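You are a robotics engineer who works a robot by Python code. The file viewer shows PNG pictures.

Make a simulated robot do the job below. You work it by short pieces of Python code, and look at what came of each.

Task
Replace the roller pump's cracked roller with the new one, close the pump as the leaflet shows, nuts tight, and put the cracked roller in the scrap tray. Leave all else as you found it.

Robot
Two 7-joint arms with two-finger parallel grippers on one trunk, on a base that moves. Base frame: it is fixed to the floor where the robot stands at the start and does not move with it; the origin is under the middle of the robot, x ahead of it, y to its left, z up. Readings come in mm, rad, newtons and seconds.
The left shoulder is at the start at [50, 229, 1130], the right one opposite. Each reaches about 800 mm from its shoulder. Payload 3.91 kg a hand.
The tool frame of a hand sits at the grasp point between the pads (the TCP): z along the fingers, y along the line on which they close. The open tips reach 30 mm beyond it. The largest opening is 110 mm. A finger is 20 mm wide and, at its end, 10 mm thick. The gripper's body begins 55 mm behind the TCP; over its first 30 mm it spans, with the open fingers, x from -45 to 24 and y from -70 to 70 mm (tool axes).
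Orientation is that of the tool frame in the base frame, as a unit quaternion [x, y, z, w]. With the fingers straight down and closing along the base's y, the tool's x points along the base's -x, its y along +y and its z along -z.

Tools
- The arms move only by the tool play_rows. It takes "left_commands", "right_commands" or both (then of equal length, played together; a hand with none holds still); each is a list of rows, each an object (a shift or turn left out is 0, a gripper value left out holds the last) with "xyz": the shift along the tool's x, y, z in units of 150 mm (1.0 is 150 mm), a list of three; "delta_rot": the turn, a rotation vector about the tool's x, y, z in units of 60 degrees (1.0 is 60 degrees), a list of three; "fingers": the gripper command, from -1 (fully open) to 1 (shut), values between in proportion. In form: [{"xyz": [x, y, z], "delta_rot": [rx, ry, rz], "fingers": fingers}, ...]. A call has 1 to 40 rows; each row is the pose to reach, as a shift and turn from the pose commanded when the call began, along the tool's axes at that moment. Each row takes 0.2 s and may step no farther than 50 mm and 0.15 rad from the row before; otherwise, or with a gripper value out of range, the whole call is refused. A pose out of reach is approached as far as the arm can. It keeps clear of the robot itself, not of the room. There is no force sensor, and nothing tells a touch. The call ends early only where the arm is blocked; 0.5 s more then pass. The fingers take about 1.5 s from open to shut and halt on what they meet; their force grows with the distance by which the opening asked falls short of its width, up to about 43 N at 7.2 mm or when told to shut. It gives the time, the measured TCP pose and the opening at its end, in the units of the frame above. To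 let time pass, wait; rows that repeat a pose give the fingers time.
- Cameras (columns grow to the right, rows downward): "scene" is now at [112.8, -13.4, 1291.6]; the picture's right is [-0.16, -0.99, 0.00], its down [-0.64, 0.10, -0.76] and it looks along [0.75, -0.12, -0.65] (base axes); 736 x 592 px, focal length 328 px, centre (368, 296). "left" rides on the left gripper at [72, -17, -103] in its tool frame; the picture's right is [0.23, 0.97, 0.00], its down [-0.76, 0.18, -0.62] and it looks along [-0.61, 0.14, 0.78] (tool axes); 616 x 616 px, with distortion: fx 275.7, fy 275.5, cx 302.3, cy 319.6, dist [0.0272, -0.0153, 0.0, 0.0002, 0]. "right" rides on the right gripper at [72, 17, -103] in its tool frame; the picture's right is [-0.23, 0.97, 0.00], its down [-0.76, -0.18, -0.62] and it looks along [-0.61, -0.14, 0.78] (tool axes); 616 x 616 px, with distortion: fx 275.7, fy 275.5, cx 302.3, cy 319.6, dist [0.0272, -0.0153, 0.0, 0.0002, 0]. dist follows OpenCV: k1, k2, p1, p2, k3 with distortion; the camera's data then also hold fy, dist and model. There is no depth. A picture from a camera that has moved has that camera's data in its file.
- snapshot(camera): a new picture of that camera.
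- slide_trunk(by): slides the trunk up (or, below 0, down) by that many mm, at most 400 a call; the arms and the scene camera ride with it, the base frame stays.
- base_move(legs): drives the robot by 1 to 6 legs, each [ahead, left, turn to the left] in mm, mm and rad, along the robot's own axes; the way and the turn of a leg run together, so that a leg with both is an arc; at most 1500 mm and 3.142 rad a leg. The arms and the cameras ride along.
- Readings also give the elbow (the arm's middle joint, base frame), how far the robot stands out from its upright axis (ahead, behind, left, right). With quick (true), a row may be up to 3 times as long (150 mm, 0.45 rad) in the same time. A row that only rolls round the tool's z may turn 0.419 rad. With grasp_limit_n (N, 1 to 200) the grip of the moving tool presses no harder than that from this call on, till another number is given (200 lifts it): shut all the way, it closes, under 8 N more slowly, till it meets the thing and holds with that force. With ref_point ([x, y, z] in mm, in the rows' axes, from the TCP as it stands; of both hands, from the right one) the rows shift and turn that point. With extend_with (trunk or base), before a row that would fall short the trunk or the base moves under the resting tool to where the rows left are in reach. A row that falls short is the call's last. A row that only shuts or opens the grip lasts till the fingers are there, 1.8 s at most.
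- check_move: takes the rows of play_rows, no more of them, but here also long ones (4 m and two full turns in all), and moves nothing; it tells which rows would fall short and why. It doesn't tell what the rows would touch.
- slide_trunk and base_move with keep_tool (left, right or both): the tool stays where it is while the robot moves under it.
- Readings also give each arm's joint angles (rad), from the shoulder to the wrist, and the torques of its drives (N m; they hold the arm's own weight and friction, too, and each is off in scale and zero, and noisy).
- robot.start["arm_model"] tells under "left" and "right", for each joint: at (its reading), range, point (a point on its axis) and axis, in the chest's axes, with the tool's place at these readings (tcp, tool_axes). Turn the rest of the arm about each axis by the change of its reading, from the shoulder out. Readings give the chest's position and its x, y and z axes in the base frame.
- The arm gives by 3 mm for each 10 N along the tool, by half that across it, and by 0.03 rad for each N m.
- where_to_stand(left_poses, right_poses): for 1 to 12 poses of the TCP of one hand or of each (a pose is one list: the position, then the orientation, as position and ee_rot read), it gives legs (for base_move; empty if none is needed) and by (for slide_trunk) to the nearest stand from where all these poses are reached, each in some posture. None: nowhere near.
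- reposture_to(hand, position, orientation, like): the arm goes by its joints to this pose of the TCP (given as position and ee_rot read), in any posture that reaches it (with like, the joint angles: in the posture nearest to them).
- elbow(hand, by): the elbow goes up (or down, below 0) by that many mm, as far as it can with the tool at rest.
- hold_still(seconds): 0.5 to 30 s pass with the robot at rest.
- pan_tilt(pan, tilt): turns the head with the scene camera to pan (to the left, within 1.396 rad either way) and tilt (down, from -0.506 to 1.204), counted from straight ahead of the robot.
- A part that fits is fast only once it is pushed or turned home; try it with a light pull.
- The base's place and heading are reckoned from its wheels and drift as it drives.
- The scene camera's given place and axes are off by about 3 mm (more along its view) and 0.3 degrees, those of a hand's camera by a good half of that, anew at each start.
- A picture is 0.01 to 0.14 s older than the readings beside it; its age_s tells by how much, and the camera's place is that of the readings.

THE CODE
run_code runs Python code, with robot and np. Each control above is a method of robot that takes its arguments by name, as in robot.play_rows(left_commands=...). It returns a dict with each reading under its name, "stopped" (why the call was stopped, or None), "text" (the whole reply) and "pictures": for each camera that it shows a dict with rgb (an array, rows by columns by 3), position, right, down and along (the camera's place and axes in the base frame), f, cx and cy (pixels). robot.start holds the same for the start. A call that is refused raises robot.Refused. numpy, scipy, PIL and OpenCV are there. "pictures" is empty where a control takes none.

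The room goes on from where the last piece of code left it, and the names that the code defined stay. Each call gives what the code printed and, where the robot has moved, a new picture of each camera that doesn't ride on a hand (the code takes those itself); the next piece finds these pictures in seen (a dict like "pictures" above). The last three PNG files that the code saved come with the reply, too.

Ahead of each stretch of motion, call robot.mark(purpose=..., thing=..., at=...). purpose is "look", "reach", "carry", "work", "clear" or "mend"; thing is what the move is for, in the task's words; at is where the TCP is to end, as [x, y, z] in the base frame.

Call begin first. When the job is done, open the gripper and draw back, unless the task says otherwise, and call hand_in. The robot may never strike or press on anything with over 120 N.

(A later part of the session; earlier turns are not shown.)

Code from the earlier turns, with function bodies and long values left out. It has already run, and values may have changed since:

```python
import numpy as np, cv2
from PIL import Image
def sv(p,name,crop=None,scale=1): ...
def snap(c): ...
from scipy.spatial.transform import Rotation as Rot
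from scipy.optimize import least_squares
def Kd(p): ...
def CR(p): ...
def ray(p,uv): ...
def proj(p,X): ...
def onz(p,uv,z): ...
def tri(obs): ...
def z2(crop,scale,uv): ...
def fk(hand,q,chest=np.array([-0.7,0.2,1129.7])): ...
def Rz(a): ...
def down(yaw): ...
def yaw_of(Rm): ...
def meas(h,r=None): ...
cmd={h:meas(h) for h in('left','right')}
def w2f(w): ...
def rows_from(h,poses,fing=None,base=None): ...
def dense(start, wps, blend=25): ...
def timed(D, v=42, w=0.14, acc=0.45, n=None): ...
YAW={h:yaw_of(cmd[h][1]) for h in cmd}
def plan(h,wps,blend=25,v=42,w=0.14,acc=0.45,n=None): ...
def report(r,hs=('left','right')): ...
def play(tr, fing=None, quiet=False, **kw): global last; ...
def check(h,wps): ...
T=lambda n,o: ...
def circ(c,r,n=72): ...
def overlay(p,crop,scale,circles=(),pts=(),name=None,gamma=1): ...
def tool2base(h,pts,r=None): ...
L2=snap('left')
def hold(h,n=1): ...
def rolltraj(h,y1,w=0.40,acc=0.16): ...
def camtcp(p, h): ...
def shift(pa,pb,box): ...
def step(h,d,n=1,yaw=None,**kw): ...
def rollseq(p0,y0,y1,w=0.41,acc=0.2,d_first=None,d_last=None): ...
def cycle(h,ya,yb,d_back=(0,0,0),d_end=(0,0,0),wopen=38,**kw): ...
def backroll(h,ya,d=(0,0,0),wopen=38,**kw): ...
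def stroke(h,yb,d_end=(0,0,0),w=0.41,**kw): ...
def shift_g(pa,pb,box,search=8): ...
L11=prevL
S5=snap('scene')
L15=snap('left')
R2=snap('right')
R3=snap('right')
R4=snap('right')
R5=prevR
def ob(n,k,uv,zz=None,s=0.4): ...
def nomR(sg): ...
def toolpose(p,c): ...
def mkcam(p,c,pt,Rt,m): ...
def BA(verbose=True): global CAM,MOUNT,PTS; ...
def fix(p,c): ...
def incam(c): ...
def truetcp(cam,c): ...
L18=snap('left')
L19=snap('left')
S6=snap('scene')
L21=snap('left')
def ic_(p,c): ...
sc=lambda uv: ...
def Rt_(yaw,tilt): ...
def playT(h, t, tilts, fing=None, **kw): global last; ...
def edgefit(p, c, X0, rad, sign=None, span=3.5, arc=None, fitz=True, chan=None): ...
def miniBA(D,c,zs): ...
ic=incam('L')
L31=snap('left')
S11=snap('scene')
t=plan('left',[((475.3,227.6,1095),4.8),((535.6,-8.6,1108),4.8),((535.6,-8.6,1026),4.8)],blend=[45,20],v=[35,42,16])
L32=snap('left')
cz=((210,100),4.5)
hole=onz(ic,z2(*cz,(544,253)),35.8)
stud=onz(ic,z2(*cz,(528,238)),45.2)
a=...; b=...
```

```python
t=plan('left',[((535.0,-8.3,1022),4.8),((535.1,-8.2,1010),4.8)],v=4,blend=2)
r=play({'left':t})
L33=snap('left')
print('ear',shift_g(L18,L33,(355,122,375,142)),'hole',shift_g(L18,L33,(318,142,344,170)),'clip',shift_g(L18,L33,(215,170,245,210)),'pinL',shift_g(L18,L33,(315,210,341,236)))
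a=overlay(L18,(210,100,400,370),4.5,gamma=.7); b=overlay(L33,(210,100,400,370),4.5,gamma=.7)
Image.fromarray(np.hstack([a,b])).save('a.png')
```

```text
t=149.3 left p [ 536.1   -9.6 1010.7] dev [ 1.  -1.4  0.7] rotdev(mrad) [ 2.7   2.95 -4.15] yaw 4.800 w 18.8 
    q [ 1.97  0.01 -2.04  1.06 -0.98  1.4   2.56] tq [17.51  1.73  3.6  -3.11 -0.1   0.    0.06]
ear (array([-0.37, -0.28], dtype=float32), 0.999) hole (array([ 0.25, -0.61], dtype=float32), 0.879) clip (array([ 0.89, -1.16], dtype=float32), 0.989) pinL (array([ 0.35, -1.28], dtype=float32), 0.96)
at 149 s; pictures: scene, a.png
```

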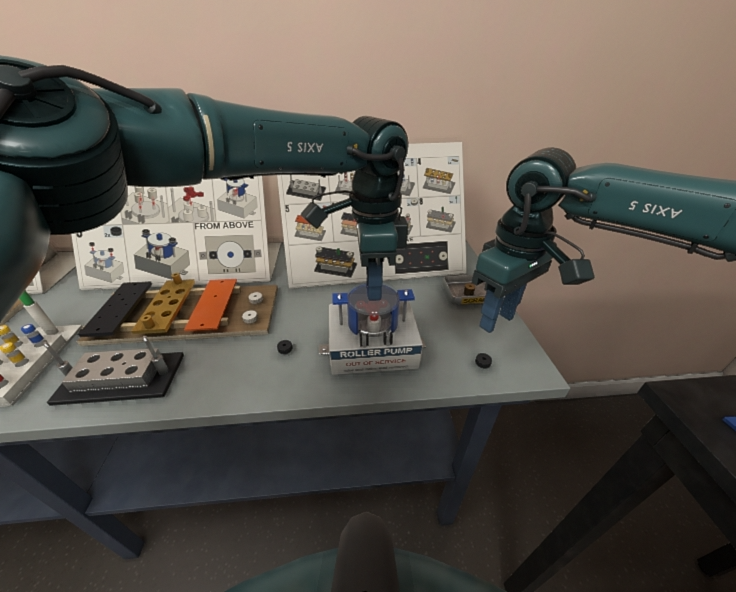

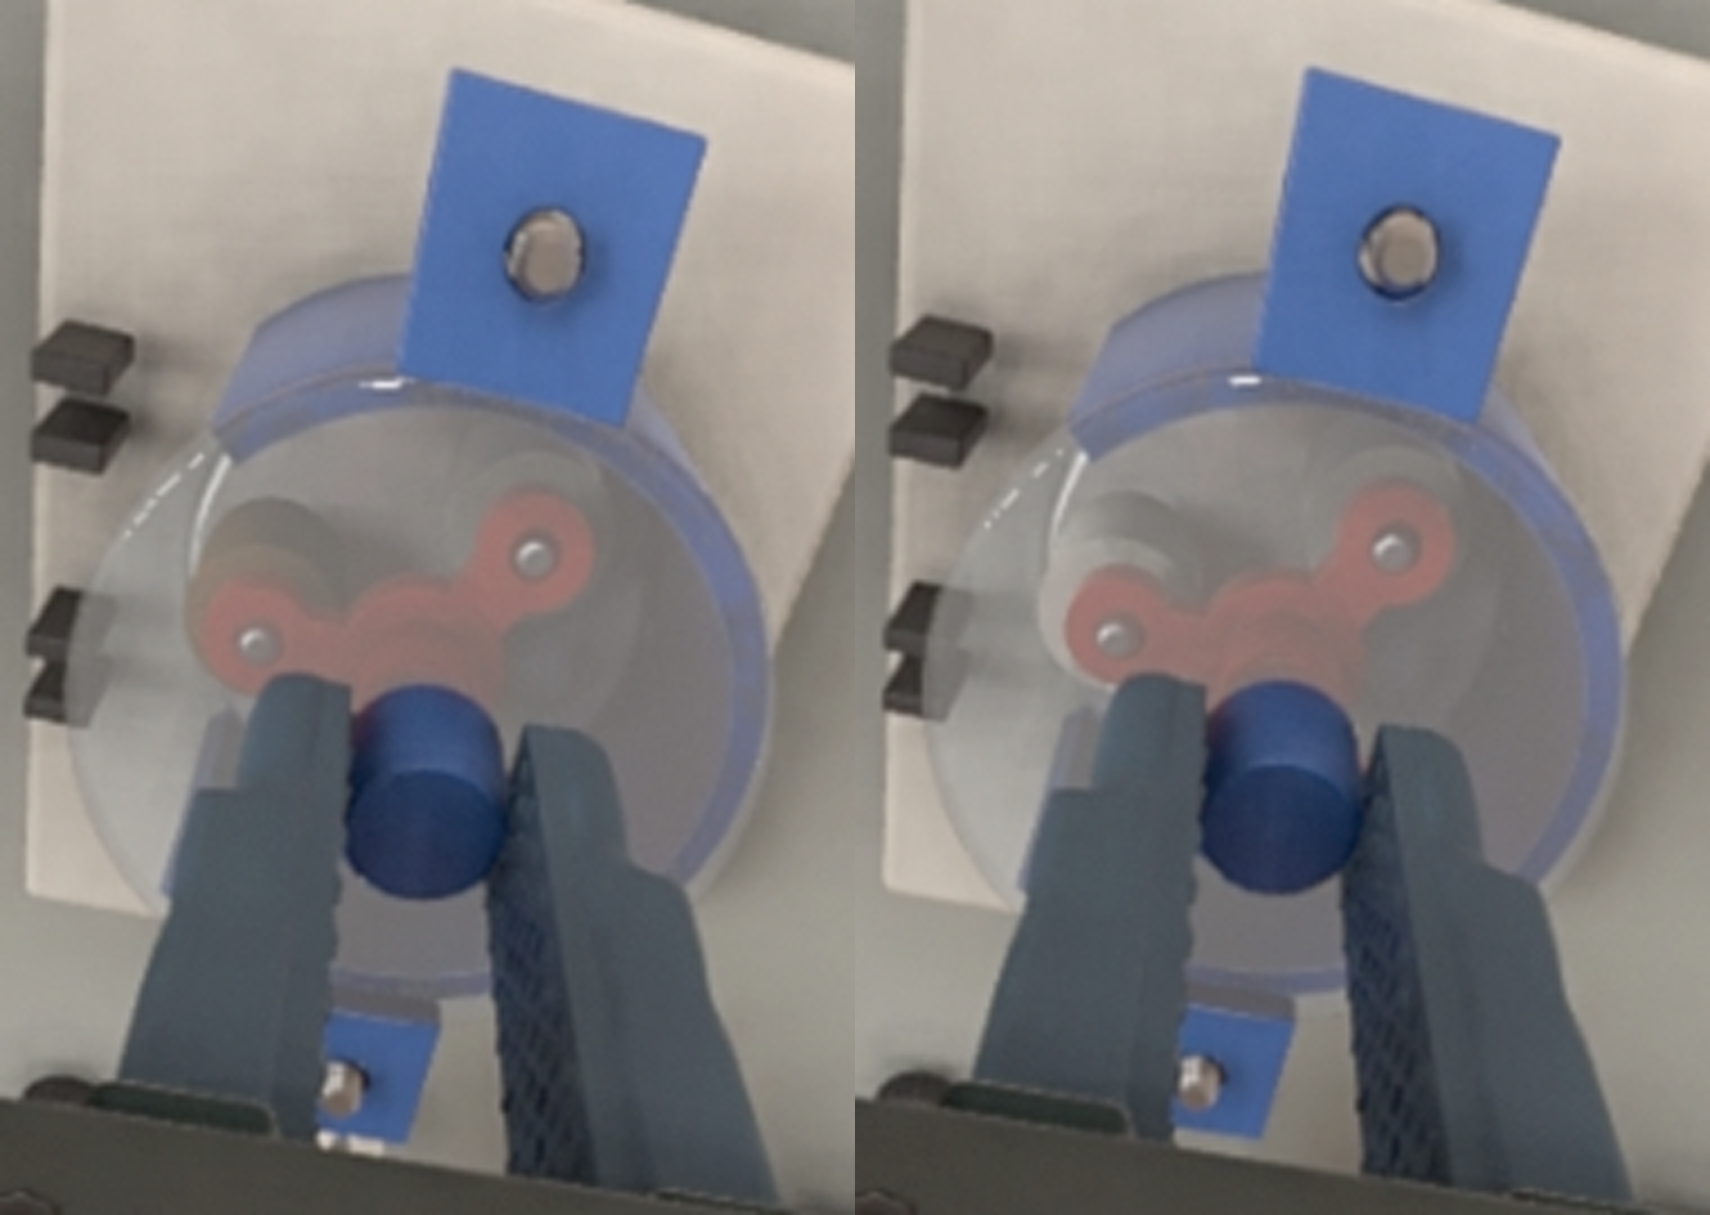

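```python
robot.mark(purpose='clear',thing='cover',at=[535,-8,1050])
r=play({'left':hold('left')},{'left':{0:w2f(42)}},quiet=True)
L34=snap('left')
robot.mark(purpose='reach',thing='nuts',at=[525,150.5,893.5])
tl=plan('left',[((535.1,-8.2,1055),4.8),((525,151,1045),5.05),((525,151,930),5.12),((525,151,893.5),5.12)],blend=[16,45,5],v=[28,42,42,18])
tr=plan('right',[((495.8,-199.8,930),0.62),((495.8,-199.8,894),0.62)],blend=5,v=[30,16])
tr=np.vstack([hold('right',max(0,len(tl)-len(tr))),tr])
r=play({'left':tl,'right':tr},{'right':{0:w2f(42)}})
L35=snap('left'); R23=snap('right'); S12=snap('scene')
print('L',edgefit(L35,'L',(0,0,20),13,sign=1,arc=np.linspace(1.4,4.9,70),fitz=False), edgefit(L35,'L',(0,0,20),3.3,sign=1,fitz=False))
print('R',edgefit(R23,'R',(0,0,20),13,sign=1,arc=np.linspace(1.4,4.9,70),fitz=False), edgefit(R23,'R',(0,0,20),3.3,sign=1,fitz=False))
a=overlay(ic_(L35,'L'),(240,220,370,330),7,[((0,0,20),13),((0,0,20),3.3)],gamma=.5); b=overlay(ic_(R23,'R'),(240,220,370,330),7,[((0,0,20),13),((0,0,20),3.3)],gamma=.5)
Image.fromarray(np.hstack([a,b])).save('a.png')
a=overlay(S5,(320,275,430,355),8,gamma=.8); b=overlay(S12,(320,275,430,355),8,gamma=.8)
Image.fromarray(np.hstack([a,b])).save('b.png')
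```

```text
t=153.0 left p [525.3 151.5 892.7] dev [ 0.3  0.5 -0.8] rotdev(mrad) [ 0.57 -2.77  1.05] yaw 5.120 w 41.6 
    q [ 1.91  0.41 -2.25  1.45 -1.16  1.1   2.81] tq [18.68  0.21  4.82 -2.27 -0.08 -0.02  0.09]
t=153.0 right p [ 495.1 -199.5  893.4] dev [-0.7  0.3 -0.6] rotdev(mrad) [-4.42  0.68  6.42] yaw 0.620 w 41.7 
    q [ 1.63  0.71 -1.79  1.62 -1.54  1.39 -2.86] tq [10.35  0.77  5.3   1.04 -0.06 -0.01  0.02]
L (array([-3.03, -0.22, 20.  ]), np.float64(13.21479124678781)) (array([-3.43, -0.06, 20.  ]), np.float64(3.404037876052904))
R (array([ 0.14,  0.68, 20.  ]), np.float64(13.091493064754474)) (array([-0.25,  0.77, 20.  ]), np.float64(3.317176876416997))
at 153 s; pictures: scene, a.png, b.png
```

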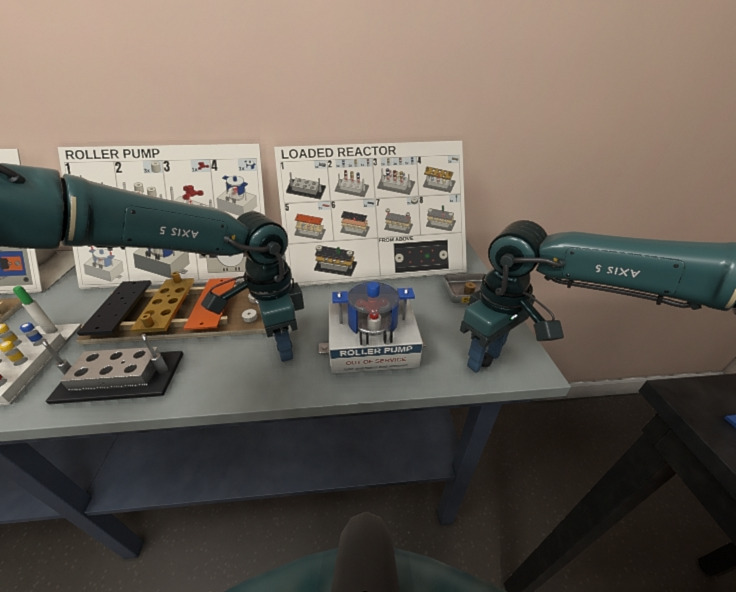

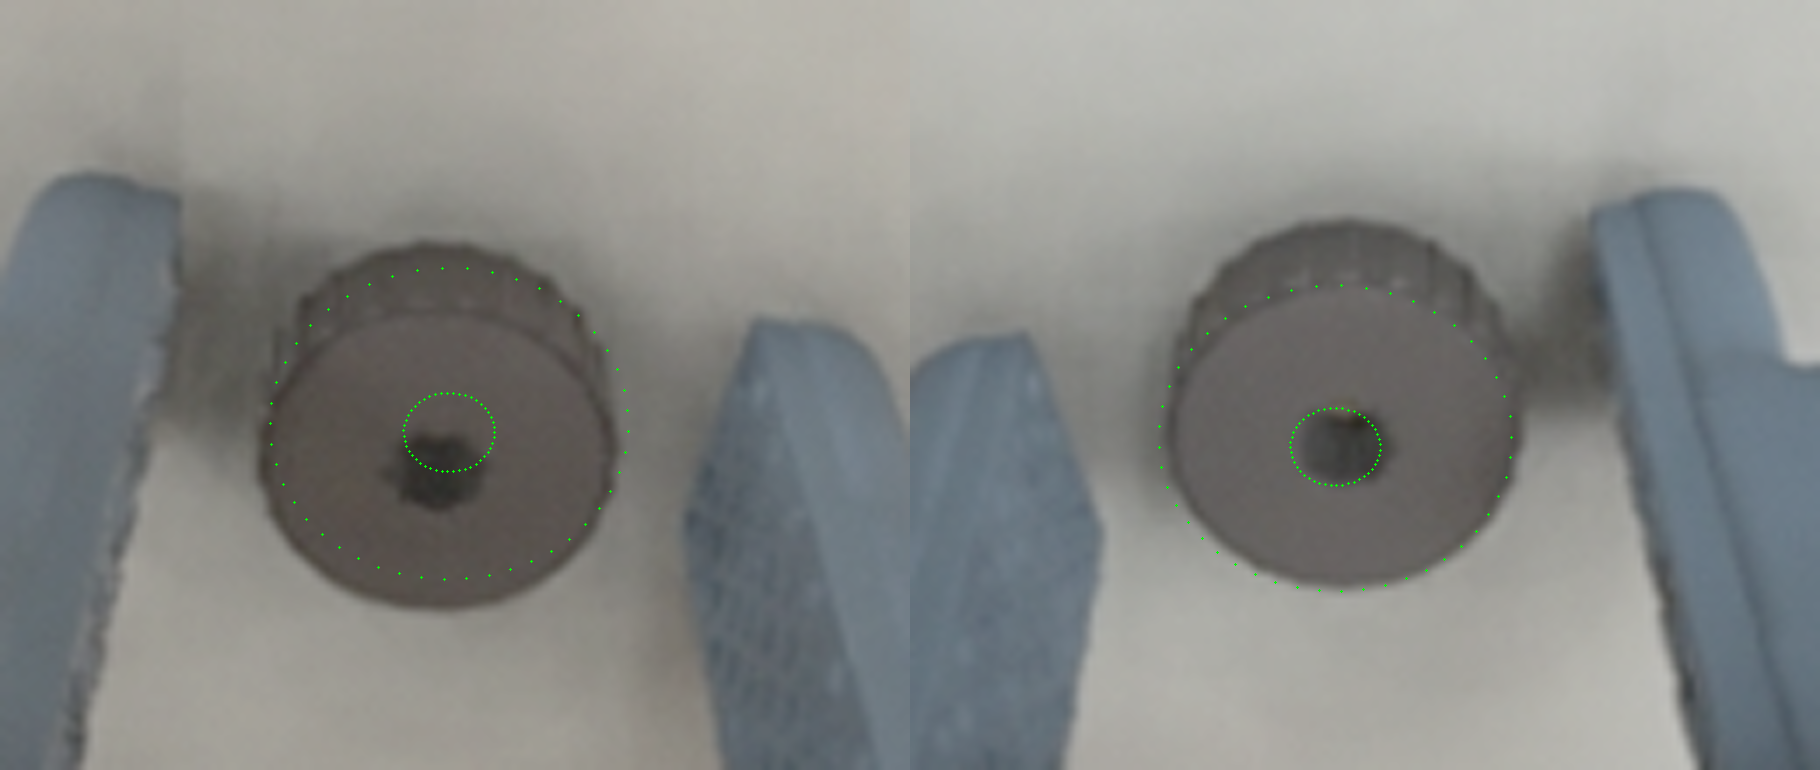

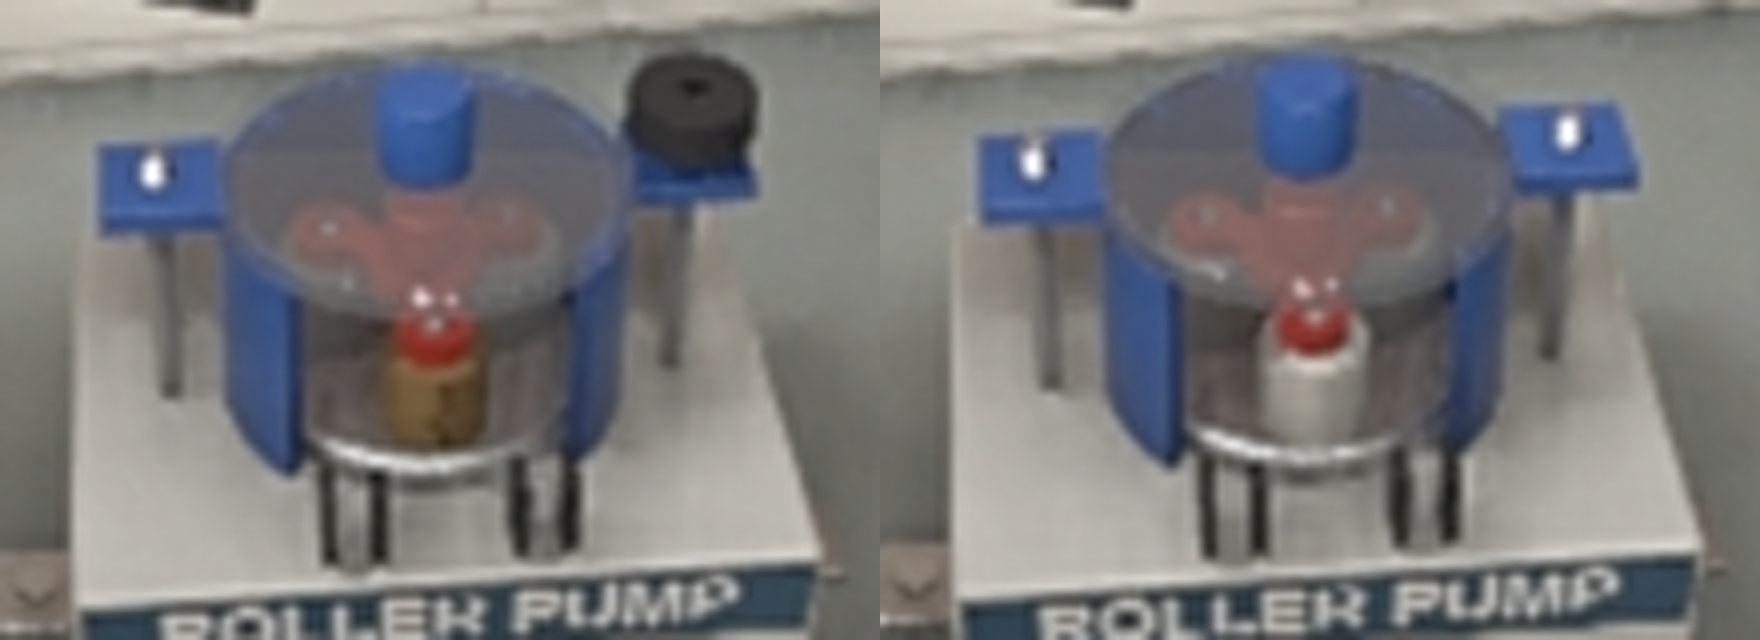

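```python
A=np.linspace(1.9,4.4,60)
print('L2',edgefit(L2,'L',(0,0,21.7),13,sign=1,arc=np.linspace(1.4,4.9,70),fitz=False),edgefit(L2,'L',(0,0,21.7),3.3,sign=1,fitz=False))
print('L11',edgefit(L11,'L',(0,0,19),3.3,sign=1,fitz=False))
print('L15',edgefit(L15,'L',(-1,0,19),13,sign=1,arc=np.linspace(1.4,4.9,70),fitz=False))
print('R2',edgefit(R2,'R',(0,0,22.2),13,sign=1,arc=np.linspace(1.4,4.9,70),fitz=False),edgefit(R2,'R',(0,0,22.2),3.3,sign=1,fitz=False))
print('R5',edgefit(R5,'R',(0,0,20.7),3.3,sign=1,fitz=False))
robot.mark(purpose='reach',thing='nuts',at=[526.2,148.9,893.5])
tl=np.array([np.r_[cmd['left'][0]+[0.9,-2.1,0],YAW['left'],0]]*2)
r=play({'left':tl,'right':hold('right',2)},{'left':{1:1.0},'right':{1:1.0}})
L36=snap('left'); R24=snap('right')
print('L',edgefit(L36,'L',(-.5,0,19),3.3,sign=1,fitz=False),edgefit(L36,'L',(-.5,0,19),13.1,sign=1,arc=np.linspace(2.4,3.9,40),fitz=False))
print('R',edgefit(R24,'R',(0,0,20),3.3,sign=1,fitz=False))
a=overlay(ic_(L36,'L'),(240,220,370,330),7,[((0,0,19),13),((0,0,19),3.3)],gamma=.5); b=overlay(ic_(R24,'R'),(240,220,370,330),7,[((0,0,20),13),((0,0,20),3.3)],gamma=.5)
Image.fromarray(np.hstack([a,b])).save('a.png')
```

```text
L2 (array([-1.29,  0.22, 21.7 ]), np.float64(13.003975243667385)) (array([-1.48,  0.34, 21.7 ]), np.float64(3.293034567561341))
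L11 (array([-1.48, -0.17, 19.  ]), np.float64(3.3683587515163262))
L15 (array([-2.02,  0.1 , 19.  ]), np.float64(13.14900175942054))
R2 (array([-0.33, -0.3 , 22.2 ]), np.float64(13.01729425620532)) (array([-0.51, -0.3 , 22.2 ]), np.float64(3.264377741984497))
R5 (array([-0.45, -0.24, 20.7 ]), np.float64(3.311349570335062))
t=153.9 left p [526.2 148.4 892.8] dev [ 0.3 -0.5 -0.7] rotdev(mrad) [-1.1  -1.67  1.05] yaw 5.120 w 24.5 
    q [ 1.91  0.4  -2.25  1.44 -1.15  1.1   2.81] tq [18.2  -0.12  4.98 -2.47 -0.08 -0.03  0.07]
t=153.9 right p [ 494.8 -199.4  893.8] dev [-1.   0.4 -0.2] rotdev(mrad) [-3.81 -1.22  0.09] yaw 0.620 w 23.8 
    q [ 1.63  0.72 -1.79  1.63 -1.54  1.39 -2.86] tq [10.31  0.67  5.53  0.19 -0.01  0.04 -0.07]
L (array([-0.32,  0.16, 19.  ]), np.float64(3.133602789603931)) (array([-0.1 , -0.06, 19.  ]), np.float64(12.753328261806232))
R (array([-0.04, -0.31, 20.  ]), np.float64(3.2613316121688243))
at 154 s; pictures: scene, a.png
```

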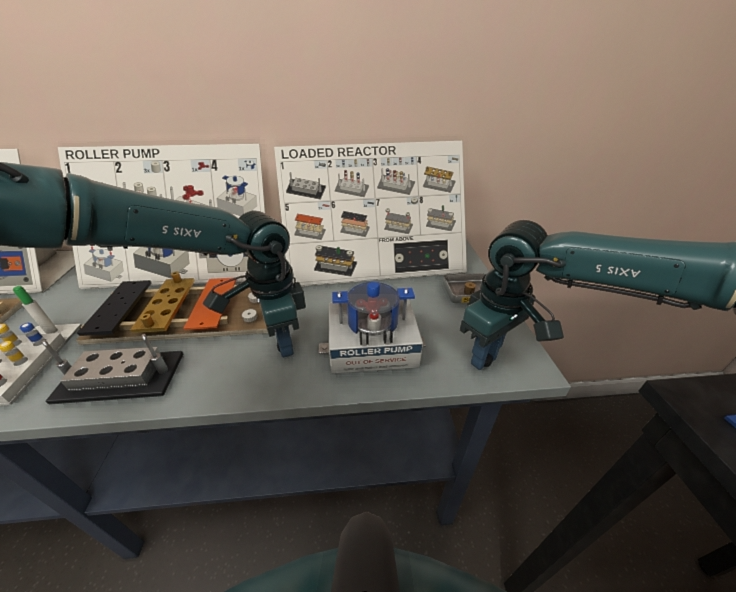

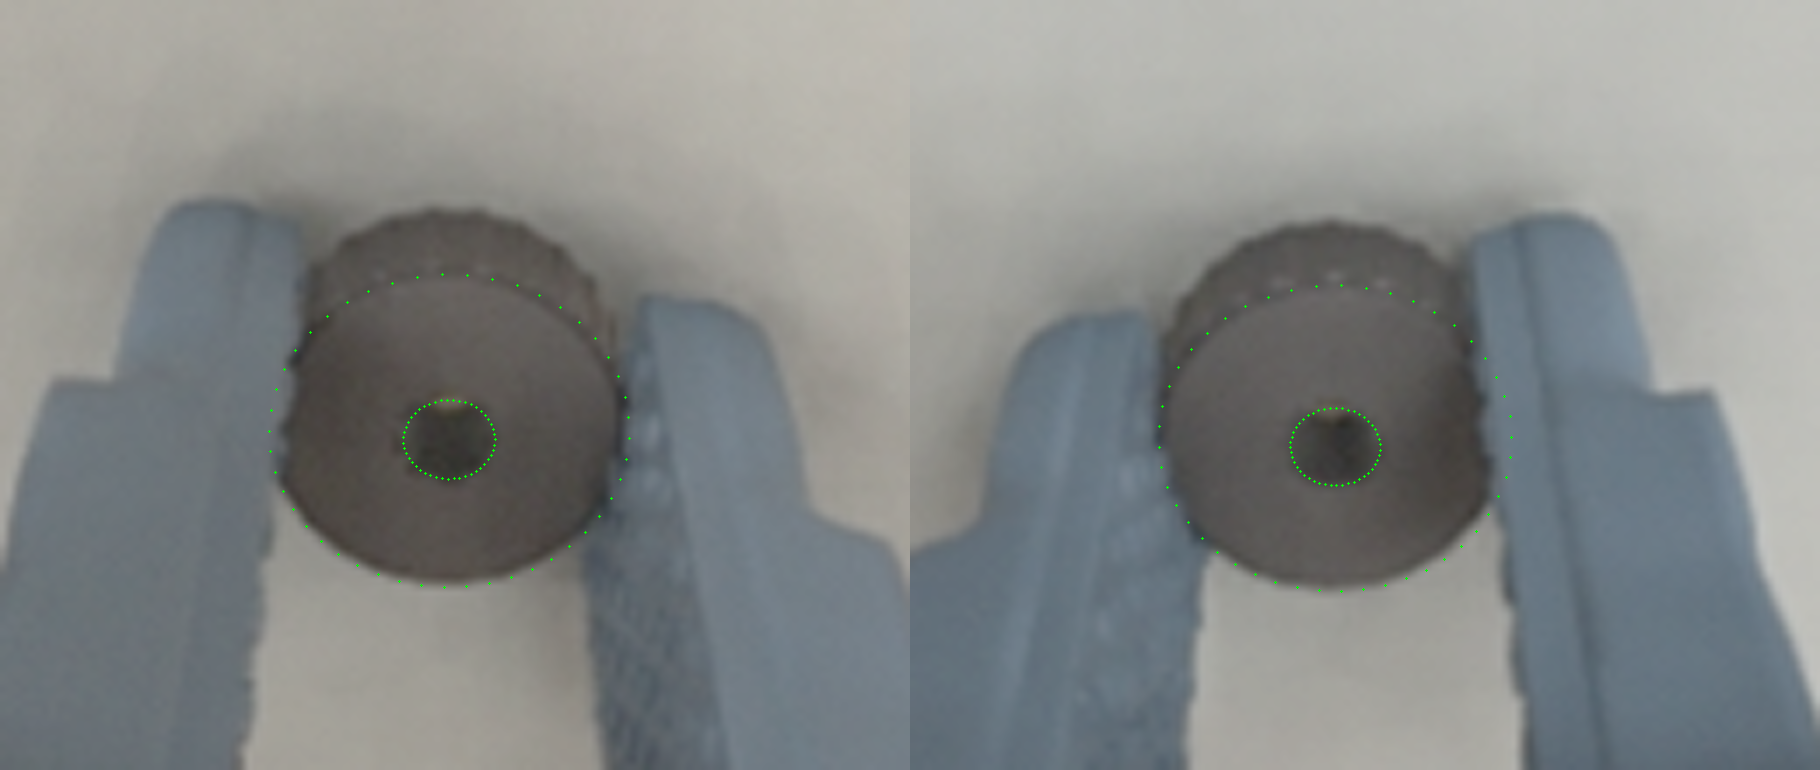

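```python
robot.mark(purpose='carry',thing='right nut',at=[540.3,-62.6,1016])
tr=plan('right',[((495.8,-199.8,1020),0.62),((540.3,-63,1058),0.65),((540.3,-63,1021.5),0.65)],blend=[45,16],v=[35,42,14])
tl=plan('left',[((526,160,1045),5.12)],v=30)
r=play({'left':tl,'right':tr})
R25=snap('right')
print('nut',edgefit(R25,'R',(0,0,20),3.3,sign=1,fitz=False))
a=overlay(R5,(200,130,420,330),4,gamma=.8); b=overlay(R25,(200,130,420,330),4,gamma=.8)
Image.fromarray(np.hstack([a,b])).save('a.png')
a=overlay(R3,(260,210,345,310),10,gamma=.8); b=overlay(R25,(260,210,345,310),10,gamma=.8)
Image.fromarray(np.hstack([a,b])).save('b.png')
```

```text
t=156.5 left p [ 527.1  159.4 1043.7] dev [ 1.1 -0.6 -1.3] rotdev(mrad) [ 0.57 -2.77  1.05] yaw 5.120 w 24.5 
    q [ 2.15  0.45 -2.15  1.4  -1.    1.4   2.72] tq [17.59 -0.29  5.07 -3.21 -0.08 -0.03  0.08]
t=156.5 right p [ 538.3  -62.3 1022.2] dev [-2.   0.7  0.7] rotdev(mrad) [-0.64  1.9   1.73] yaw 0.650 w 23.8 
    q [ 1.79  0.27 -1.66  1.22 -1.36  1.61 -2.85] tq [11.81  1.79  4.84 -0.27 -0.08 -0.05 -0.01]
nut (array([ 0.08, -0.34, 20.  ]), np.float64(3.334592210722583))
at 157 s; pictures: scene, a.png, b.png
```

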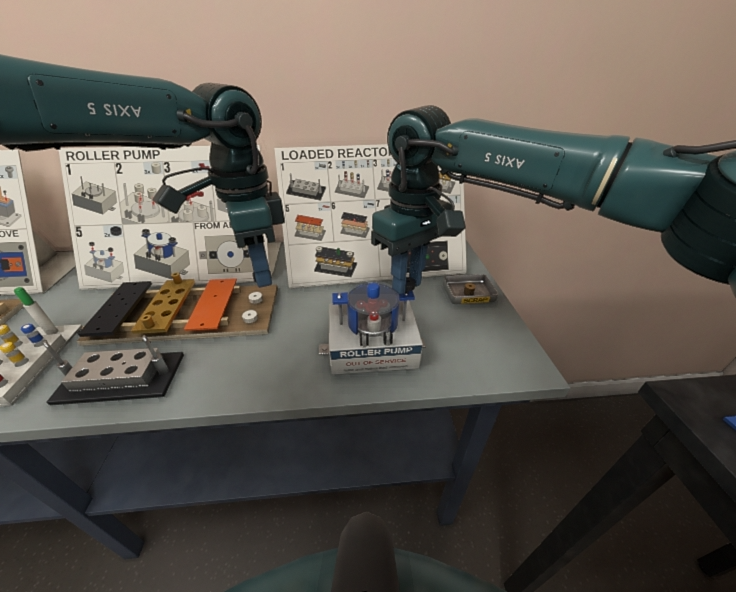

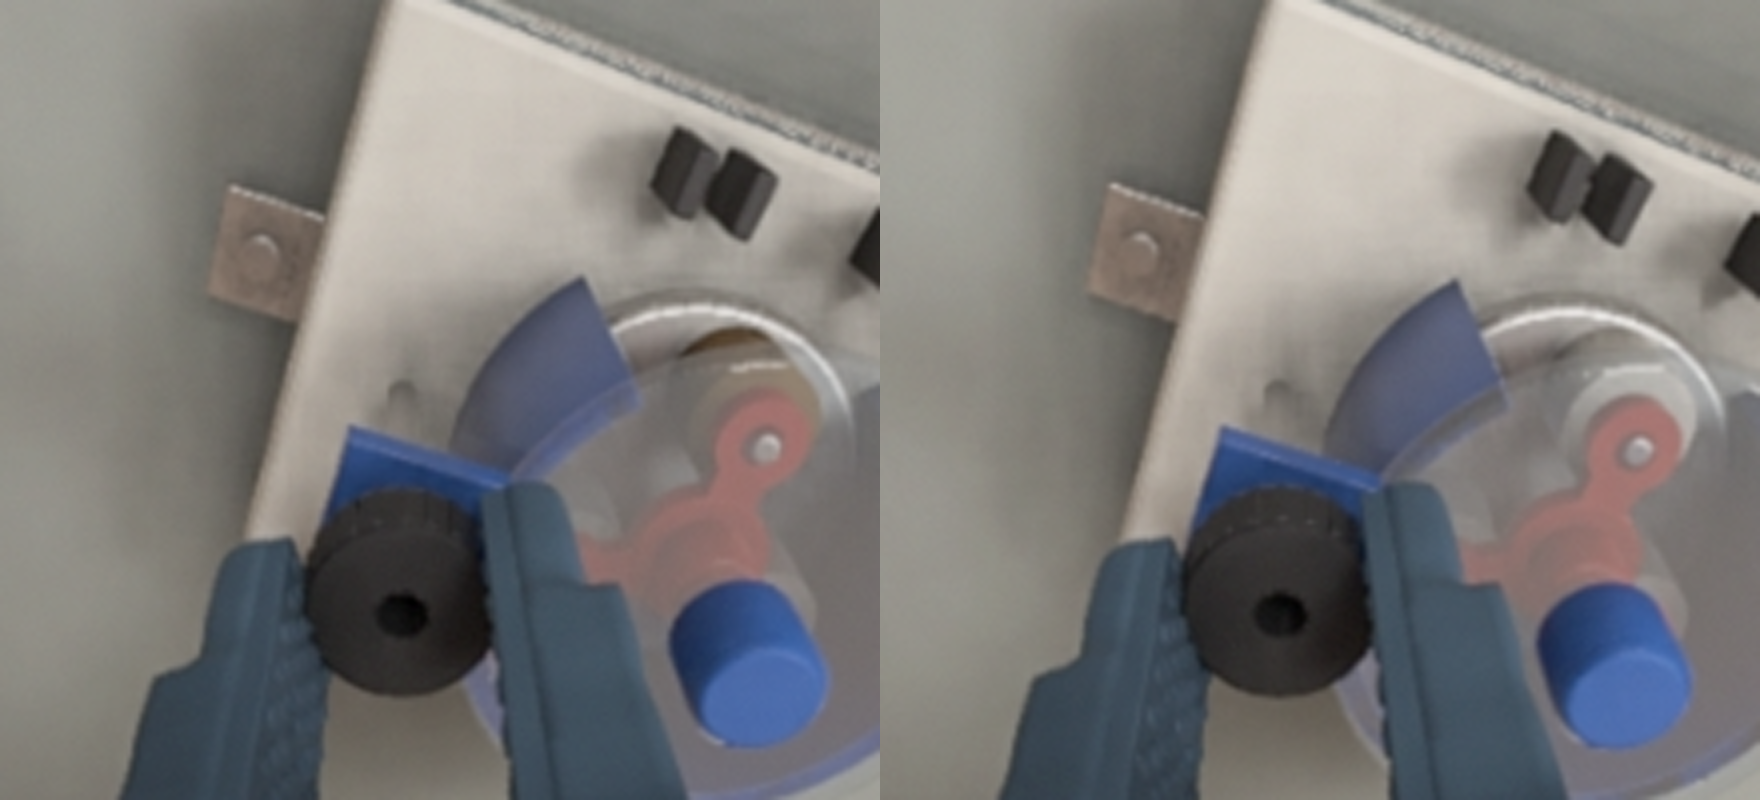

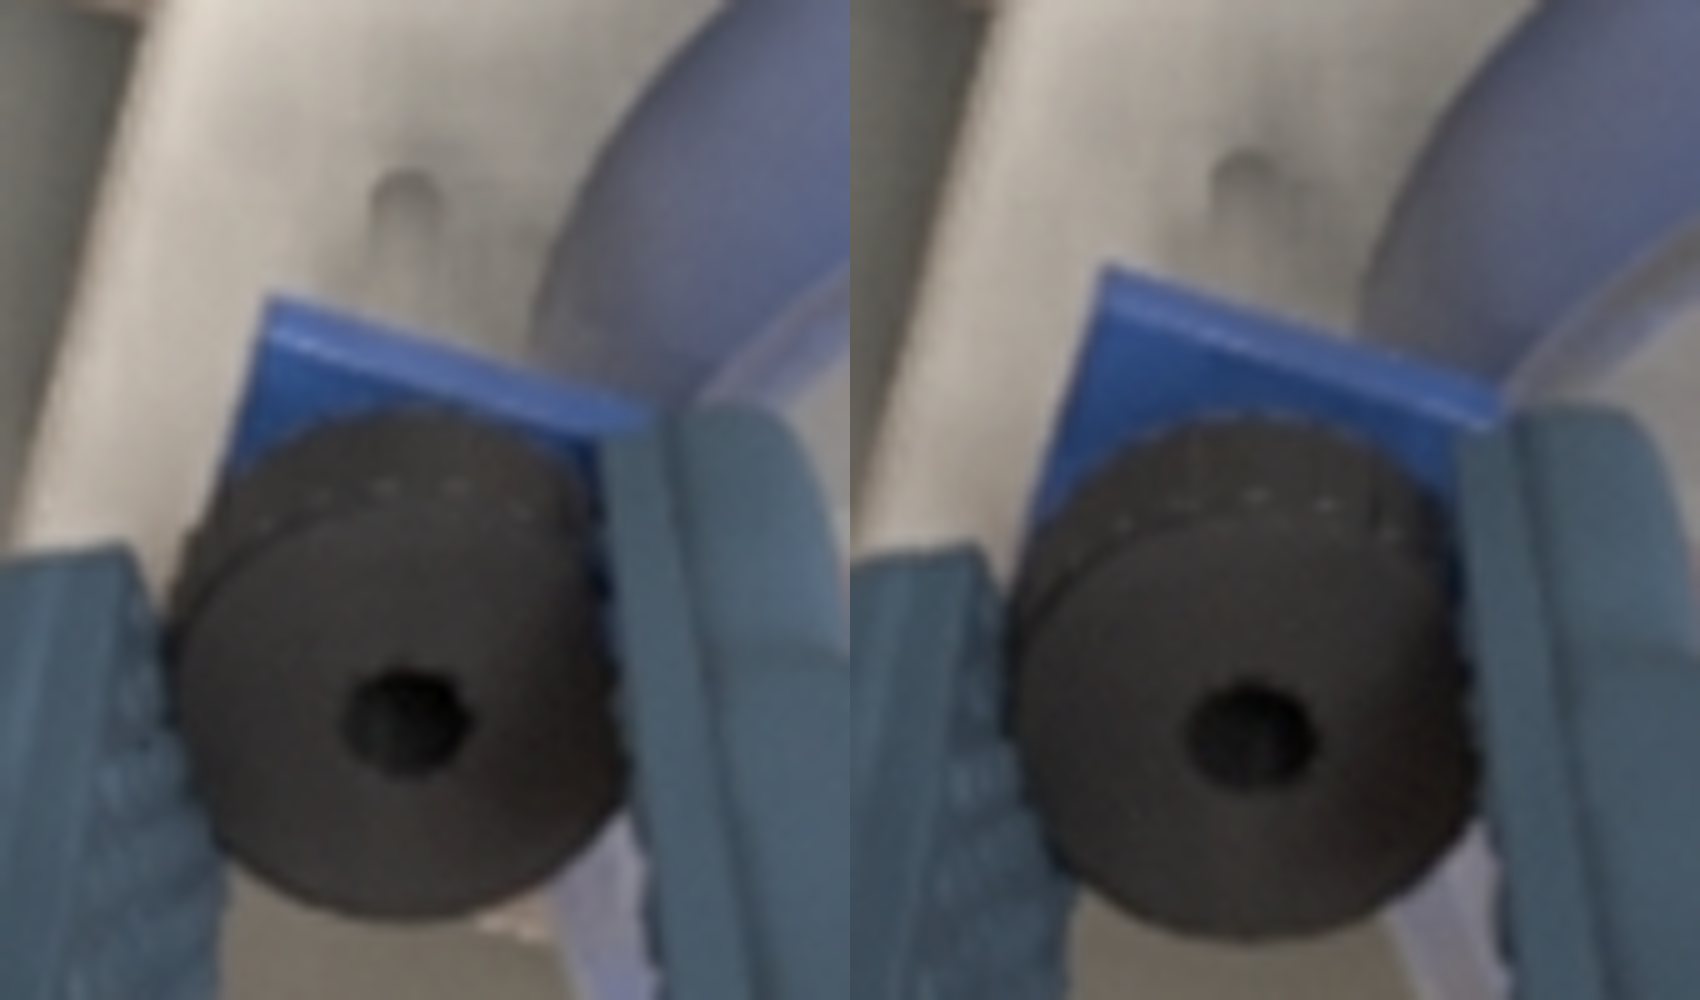

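```python
def relpose(pa,pb,c,zt,feats,verbose=True):
    # pose of pa's tool frame in pb's tool frame; feats: (u,v,half,world z) in pa; zt: TCP height in pa
    cam=incam(c); X=[];U=[];W=[]
    for u,v,hf,z in feats:
        s,cc=shift_g(pa,pb,(u-hf,v-hf,u+hf+1,v+hf+1),search=9)
        if verbose: print('  ',(u,v),s,cc)
        if cc>0.8: X.append(onz(cam,(u,v),zt-z)); U.append(np.array([u,v])+s)
    X=np.array(X);U=np.array(U)
    f=lambda x: np.r_[((proj(cam,Rot.from_rotvec(x[3:]*1e-3).apply(X)+x[:3])-U)/.2).ravel(),x[3:]/3.]
    s=least_squares(f,np.zeros(6),loss='soft_l1'); 
    if verbose: print('  rel',s.x,'cost',s.cost)
    return s.x
FR=[(265,193,12,865),(378,176,16,935),(391,242,9,954),(300,228,7,920),(421,196,14,935)]
ax3=edgefit(R3,'R',(0,0,22.3),3.3,sign=1,fitz=False)[0]; print('stud axis in R3',ax3)
def studR(p):
    x=relpose(R3,p,'R',1014.8,FR); tip=Rot.from_rotvec(x[3:]*1e-3).apply([ax3[0],ax3[1],1014.8-981.3])+x[:3]; return tip
tip=studR(R25); nut=edgefit(R25,'R',(0,0,20),3.3,sign=1,fitz=False)[0]
print(tip,nut,'move by',down(.65)@np.r_[(tip-nut)[:2],0])
print(studR(R5))
```

```text
stud axis in R3 [-0.41 -0.25 22.3 ]
   (265, 193) [-0.47 -1.02] 0.923
   (378, 176) [-3.29 -0.04] 0.987
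   (391, 242) [-4.01 -1.9 ] 0.854
   (300, 228) [-0.66 -2.07] 0.988
   (421, 196) [-4.63 -0.19] 0.991
  rel [-0.72 -0.91  5.91  0.79  1.01  6.47] cost 4.541070928625958
[-1.1  -1.18 39.41] [ 0.08 -0.34 20.  ] move by [1.45 0.04 0.  ]
   (265, 193) [-0.2  -0.45] 0.918
   (378, 176) [-2.11 -1.14] 0.991
   (391, 242) [-2.14 -2.72] 0.984
   (300, 228) [-0.23 -1.75] 0.988
   (421, 196) [-3.02 -1.56] 0.993
  rel [-0.18  0.18  4.46  5.43 -1.66 -0.92] cost 2.1482141131120267
[-0.64 -0.25 37.96]
at 157 s; pictures: none, as the robot has not moved
```

```python
r=step('right',(1.1,0,-3),n=2)
R26=snap('right')
tip=studR(R26); nut=edgefit(R26,'R',(0,0,20),3.3,sign=1,fitz=False)[0]
print(tip,nut,'move by',down(.65)@np.r_[(tip-nut)[:2],0])
```

```text
t=157.2 right p [ 539.2  -62.  1018.4] dev [-2.2  1.  -0.1] rotdev(mrad) [-0.64  1.9   1.73] yaw 0.650 w 23.8 
    q [ 1.78  0.27 -1.66  1.22 -1.37  1.61 -2.85] tq [11.83  1.32  4.91 -0.15 -0.11 -0.1  -0.05]
   (265, 193) [-0.25 -0.89] 0.933
   (378, 176) [-1.25 -0.31] 0.995
   (391, 242) [-1.79 -1.03] 0.886
   (300, 228) [-0.25 -1.45] 0.995
   (421, 196) [-1.96 -0.12] 0.997
  rel [-0.09 -0.31  2.68  0.59  0.66  5.76] cost 2.9751818013763547
[-0.47 -0.58 36.18] [ 0.11 -0.34 20.  ] move by [0.61 0.16 0.  ]
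at 157 s; pictures: scene
```

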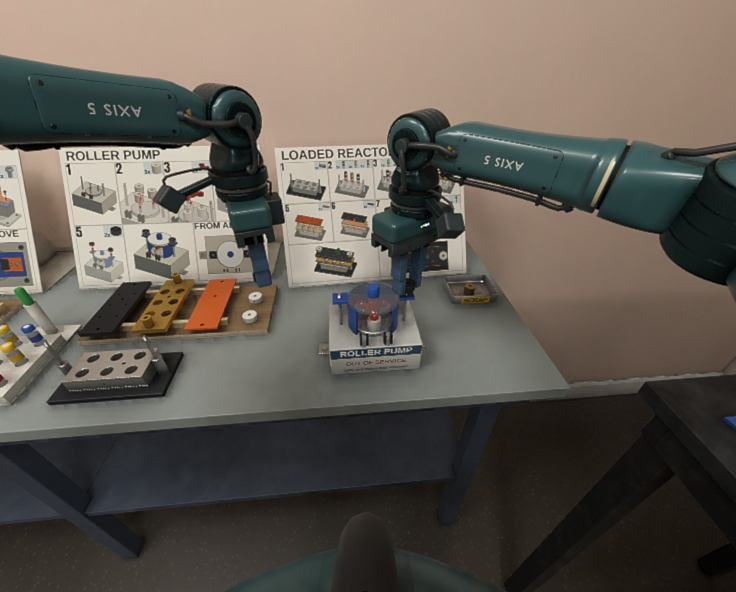

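```python
r=step('right',(0.4,0.1,-4),n=3)
R27=snap('right')
tip=studR(R27); nut=edgefit(R27,'R',(0,0,20),3.3,sign=1,fitz=False)[0]
print(tip,nut,'move by',down(.65)@np.r_[(tip-nut)[:2],0],'nut top z',981.3+tip[2]-20)
```

```text
t=158.0 right p [ 540.8  -61.7 1015.9] dev [-1.   1.2  1.4] rotdev(mrad) [-0.64  1.9   1.73] yaw 0.650 w 23.8 
    q [ 1.78  0.27 -1.67  1.21 -1.37  1.61 -2.85] tq [11.26  1.47  4.4  -0.37 -0.12 -0.21  0.01]
   (265, 193) [-0.43 -1.33] 0.957
   (378, 176) [ 0.53 -1.03] 0.997
   (391, 242) [ 0.3  -0.74] 0.936
   (300, 228) [-0.01 -1.25] 0.996
   (421, 196) [ 0.51 -0.46] 0.998
  rel [ 0.79  0.24 -0.31  1.16  1.15  6.1 ] cost 2.5823721020618953
[ 0.43 -0.05 33.19] [ 0.09 -0.36 20.  ] move by [-0.46  0.04  0.  ] nut top z 994.4906555632242
at 158 s; pictures: scene
```

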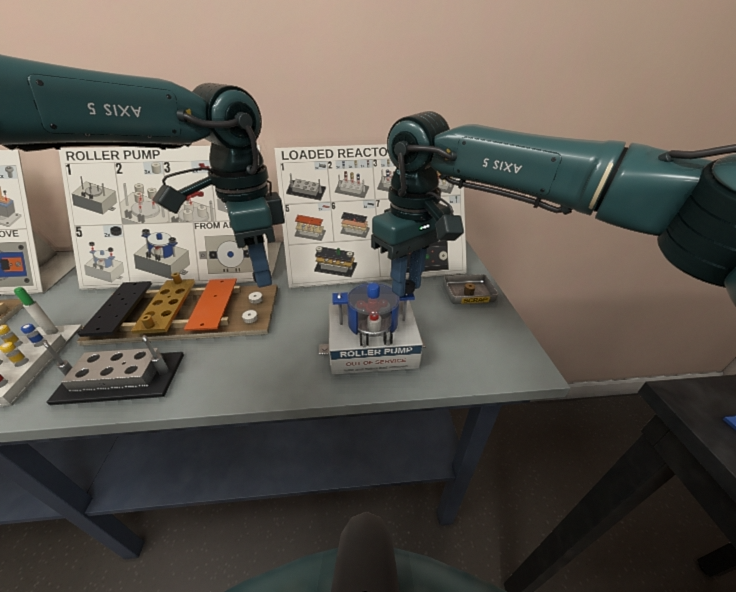

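```python
robot.mark(purpose='work',thing='right nut',at=[540.5,-62.6,1012])
t=rollseq(cmd['right'][0],0.65,-5.15,w=0.34,acc=0.12,d_first=np.array([-0.8,0,-1.6]))
r=play({'right':t})
R28=snap('right')
overlay(R2,(200,130,420,330),4,gamma=.8)
a=overlay(R2,(200,130,420,330),4,gamma=.8); b=overlay(R28,(200,130,420,330),4,gamma=.8)
Image.fromarray(np.hstack([a,b])).save('a.png')
print(edgefit(R28,'R',(0,0,20),3.3,sign=1,fitz=False))
```

```text
t=162.3 right p [ 540.7  -61.4 1014.4] dev [-0.3  1.5  1.5] rotdev(mrad) [ 1.53 -6.13  0.12] yaw -5.150 w 23.8 
    q [ 2.07  0.16 -2.19  1.22 -0.91  1.31  2.82] tq [10.07  2.88  2.23 -2.43 -0.06  0.16  0.01]
(array([-0.01, -0.31, 20.  ]), np.float64(3.2904581521631626))
at 162 s; pictures: scene, a.png
```

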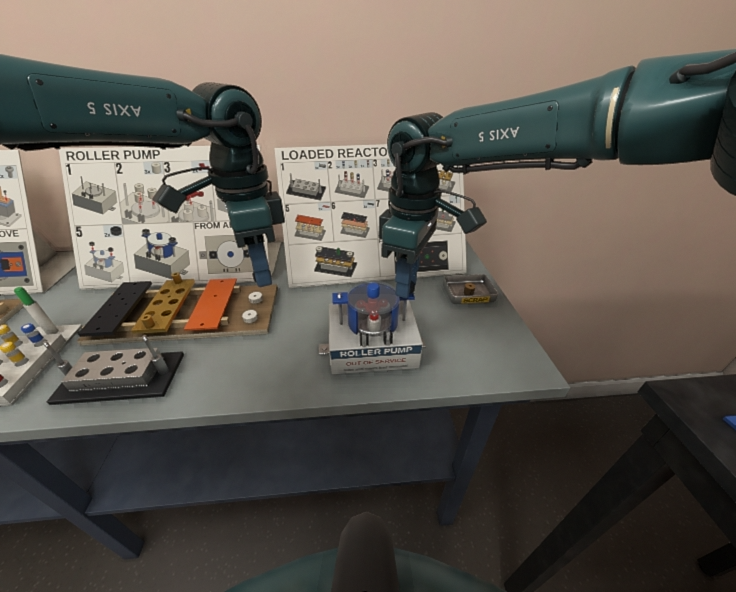

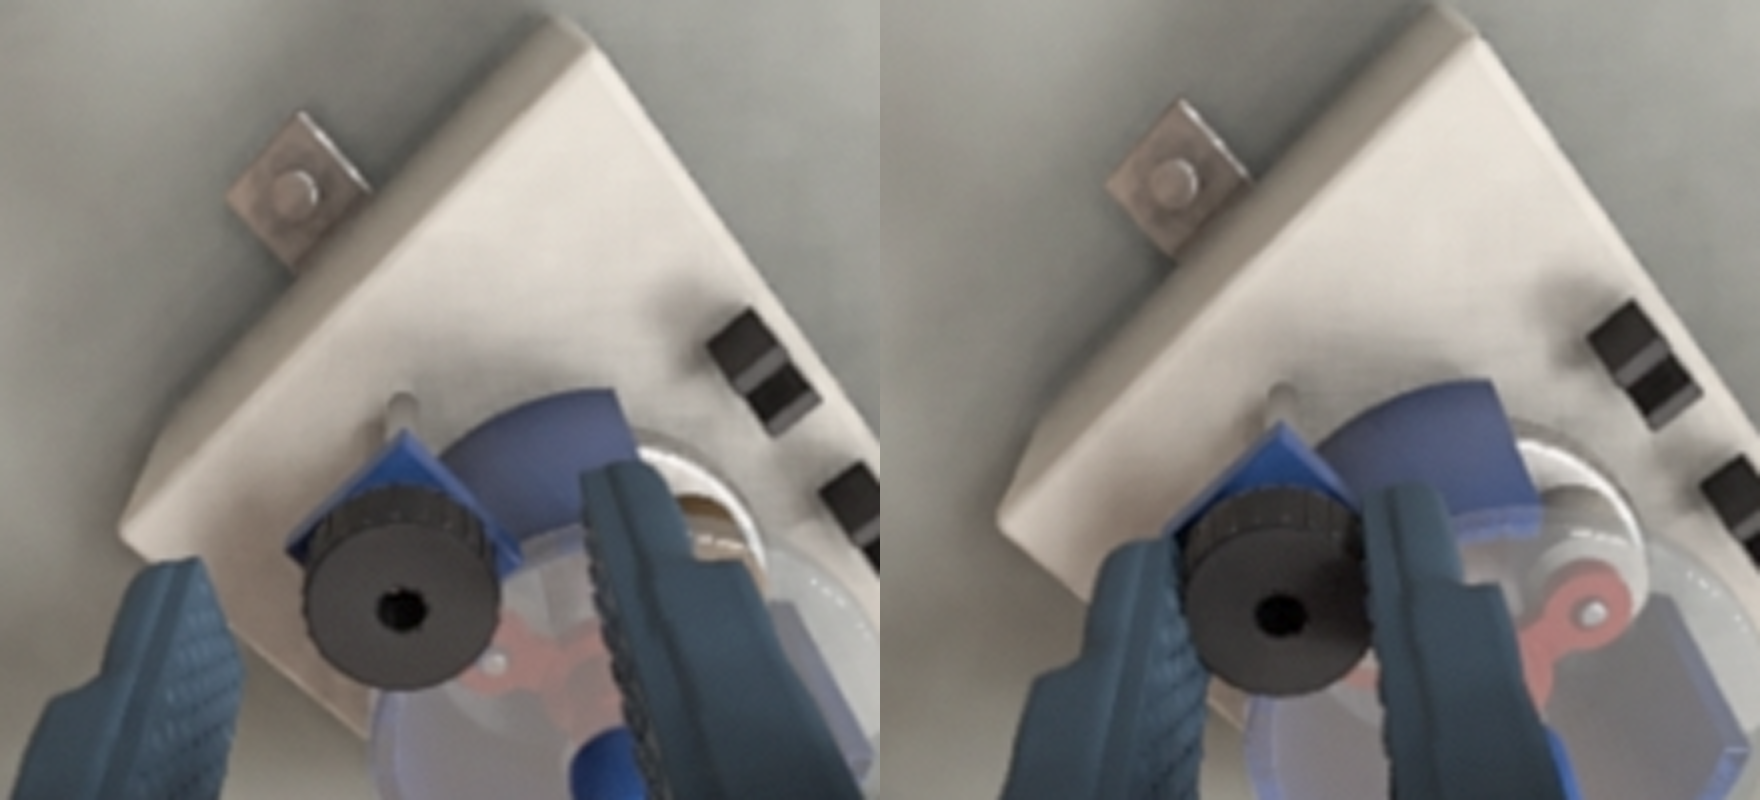

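```python
FR2=[(274,178,12,865),(390,222,16,935),(345,142,10,915),(236,260,10,915),(300,229,6,920)]
def nut_height(ref,feats,c,zt,ztop,p,verbose=False):
    a0=edgefit(ref,c,(0,0,ztop),3.3,sign=1,fitz=False)[0]
    x=relpose(ref,p,c,zt,feats,verbose); Rr=Rot.from_rotvec(x[3:]*1e-3)
    o=Rr.apply(a0)+x[:3]; ax=Rr.apply([0,0,-1.])
    best=None
    for z0 in (ztop-4,ztop-1.5,ztop+1):
        h,rad=edgefit(p,c,(o[0],o[1],z0),3.3,sign=1,fitz=False)
        if best is None or abs(rad-3.3)<best[0]: best=(abs(rad-3.3),h)
    uv=proj(incam(c),best[1])
    s=least_squares(lambda t: proj(incam(c),o+ax*t[0])-uv,[0.]); return s.x[0],s.fun
print('R4 (after 1 stroke off)',nut_height(R2,FR2,'R',1013.7,22.2,R4))
print('now',nut_height(R2,FR2,'R',1013.7,22.2,R28,True))
r=step('right',(0,0,5),n=2)
R29=snap('right')
print('pulled',nut_height(R2,FR2,'R',1013.7,22.2,R29))
```

```text
R4 (after 1 stroke off) (np.float64(1.275392814841277), array([0.47, 0.  ]))
   (274, 178) [ 0.09 -2.85] 0.981
   (390, 222) [ 0.45 -1.81] 0.997
   (345, 142) [ 0.66 -2.79] 0.996
   (236, 260) [-0.47 -2.4 ] 0.984
   (300, 229) [ 0.35 -2.58] 0.97
  rel [ 1.21  0.33  0.32 -0.87  3.55  5.77] cost 4.0775377826655195
now (np.float64(3.903367197176322), array([0.29, 0.  ]))
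t=163.0 right p [ 540.8  -61.4 1014.4] dev [-0.2  1.5 -3.5] rotdev(mrad) [ 0.46 -4.45  0.12] yaw -5.150 w 23.8 
    q [ 2.07  0.17 -2.19  1.22 -0.91  1.31  2.82] tq [13.16  4.1   3.77 -6.65 -0.6   0.19 -0.13]
pulled (np.float64(4.089290526081115), array([0.38, 0.  ]))
at 163 s; pictures: scene
```

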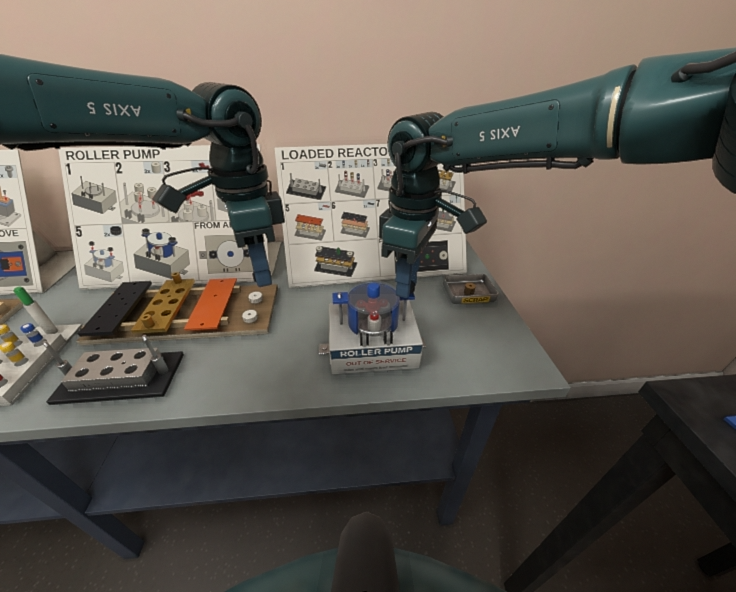

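```python
for k in range(3):
    tgt=np.array([540.5,-62.9,1013.3-0.3*k])
    r=backroll('right',0.65,tgt-cmd['right'][0],quiet=True)
    r=stroke('right',-5.15,(0,0,-0.6))
    Rn=snap('right'); hgt=nut_height(R2,FR2,'R',1013.7,22.2,Rn); print('stroke',k+2,'height',hgt)
    if abs(r['right_joint torques'][6])>0.25 or hgt[0]<1.5: break
a=overlay(R2,(240,200,360,320),7,gamma=.6); b=overlay(Rn,(240,200,360,320),7,gamma=.6)
Image.fromarray(np.hstack([a,b])).save('a.png')
```

```text
t=172.2 right p [ 540.8  -62.  1013. ] dev [0.3 0.9 0.3] rotdev(mrad) [0.   0.   0.12] yaw -5.150 w 24.2 
    q [ 2.07  0.17 -2.18  1.22 -0.92  1.32  2.82] tq [13.72  3.35  4.43 -4.5  -0.17  0.09 -0.09]
stroke 2 height (np.float64(2.323835650954104), array([0.07, 0.  ]))
t=181.5 right p [ 540.2  -62.8 1011.7] dev [-0.3  0.1 -0.7] rotdev(mrad) [0.   0.   2.88] yaw -5.150 w 24.8 
    q [ 2.06  0.17 -2.17  1.22 -0.92  1.33  2.82] tq [11.66  2.08  3.6  -3.28  0.21 -0.18  0.07]
stroke 3 height (np.float64(1.2289510394326089), array([0.1, 0. ]))
at 182 s; pictures: scene, a.png
```

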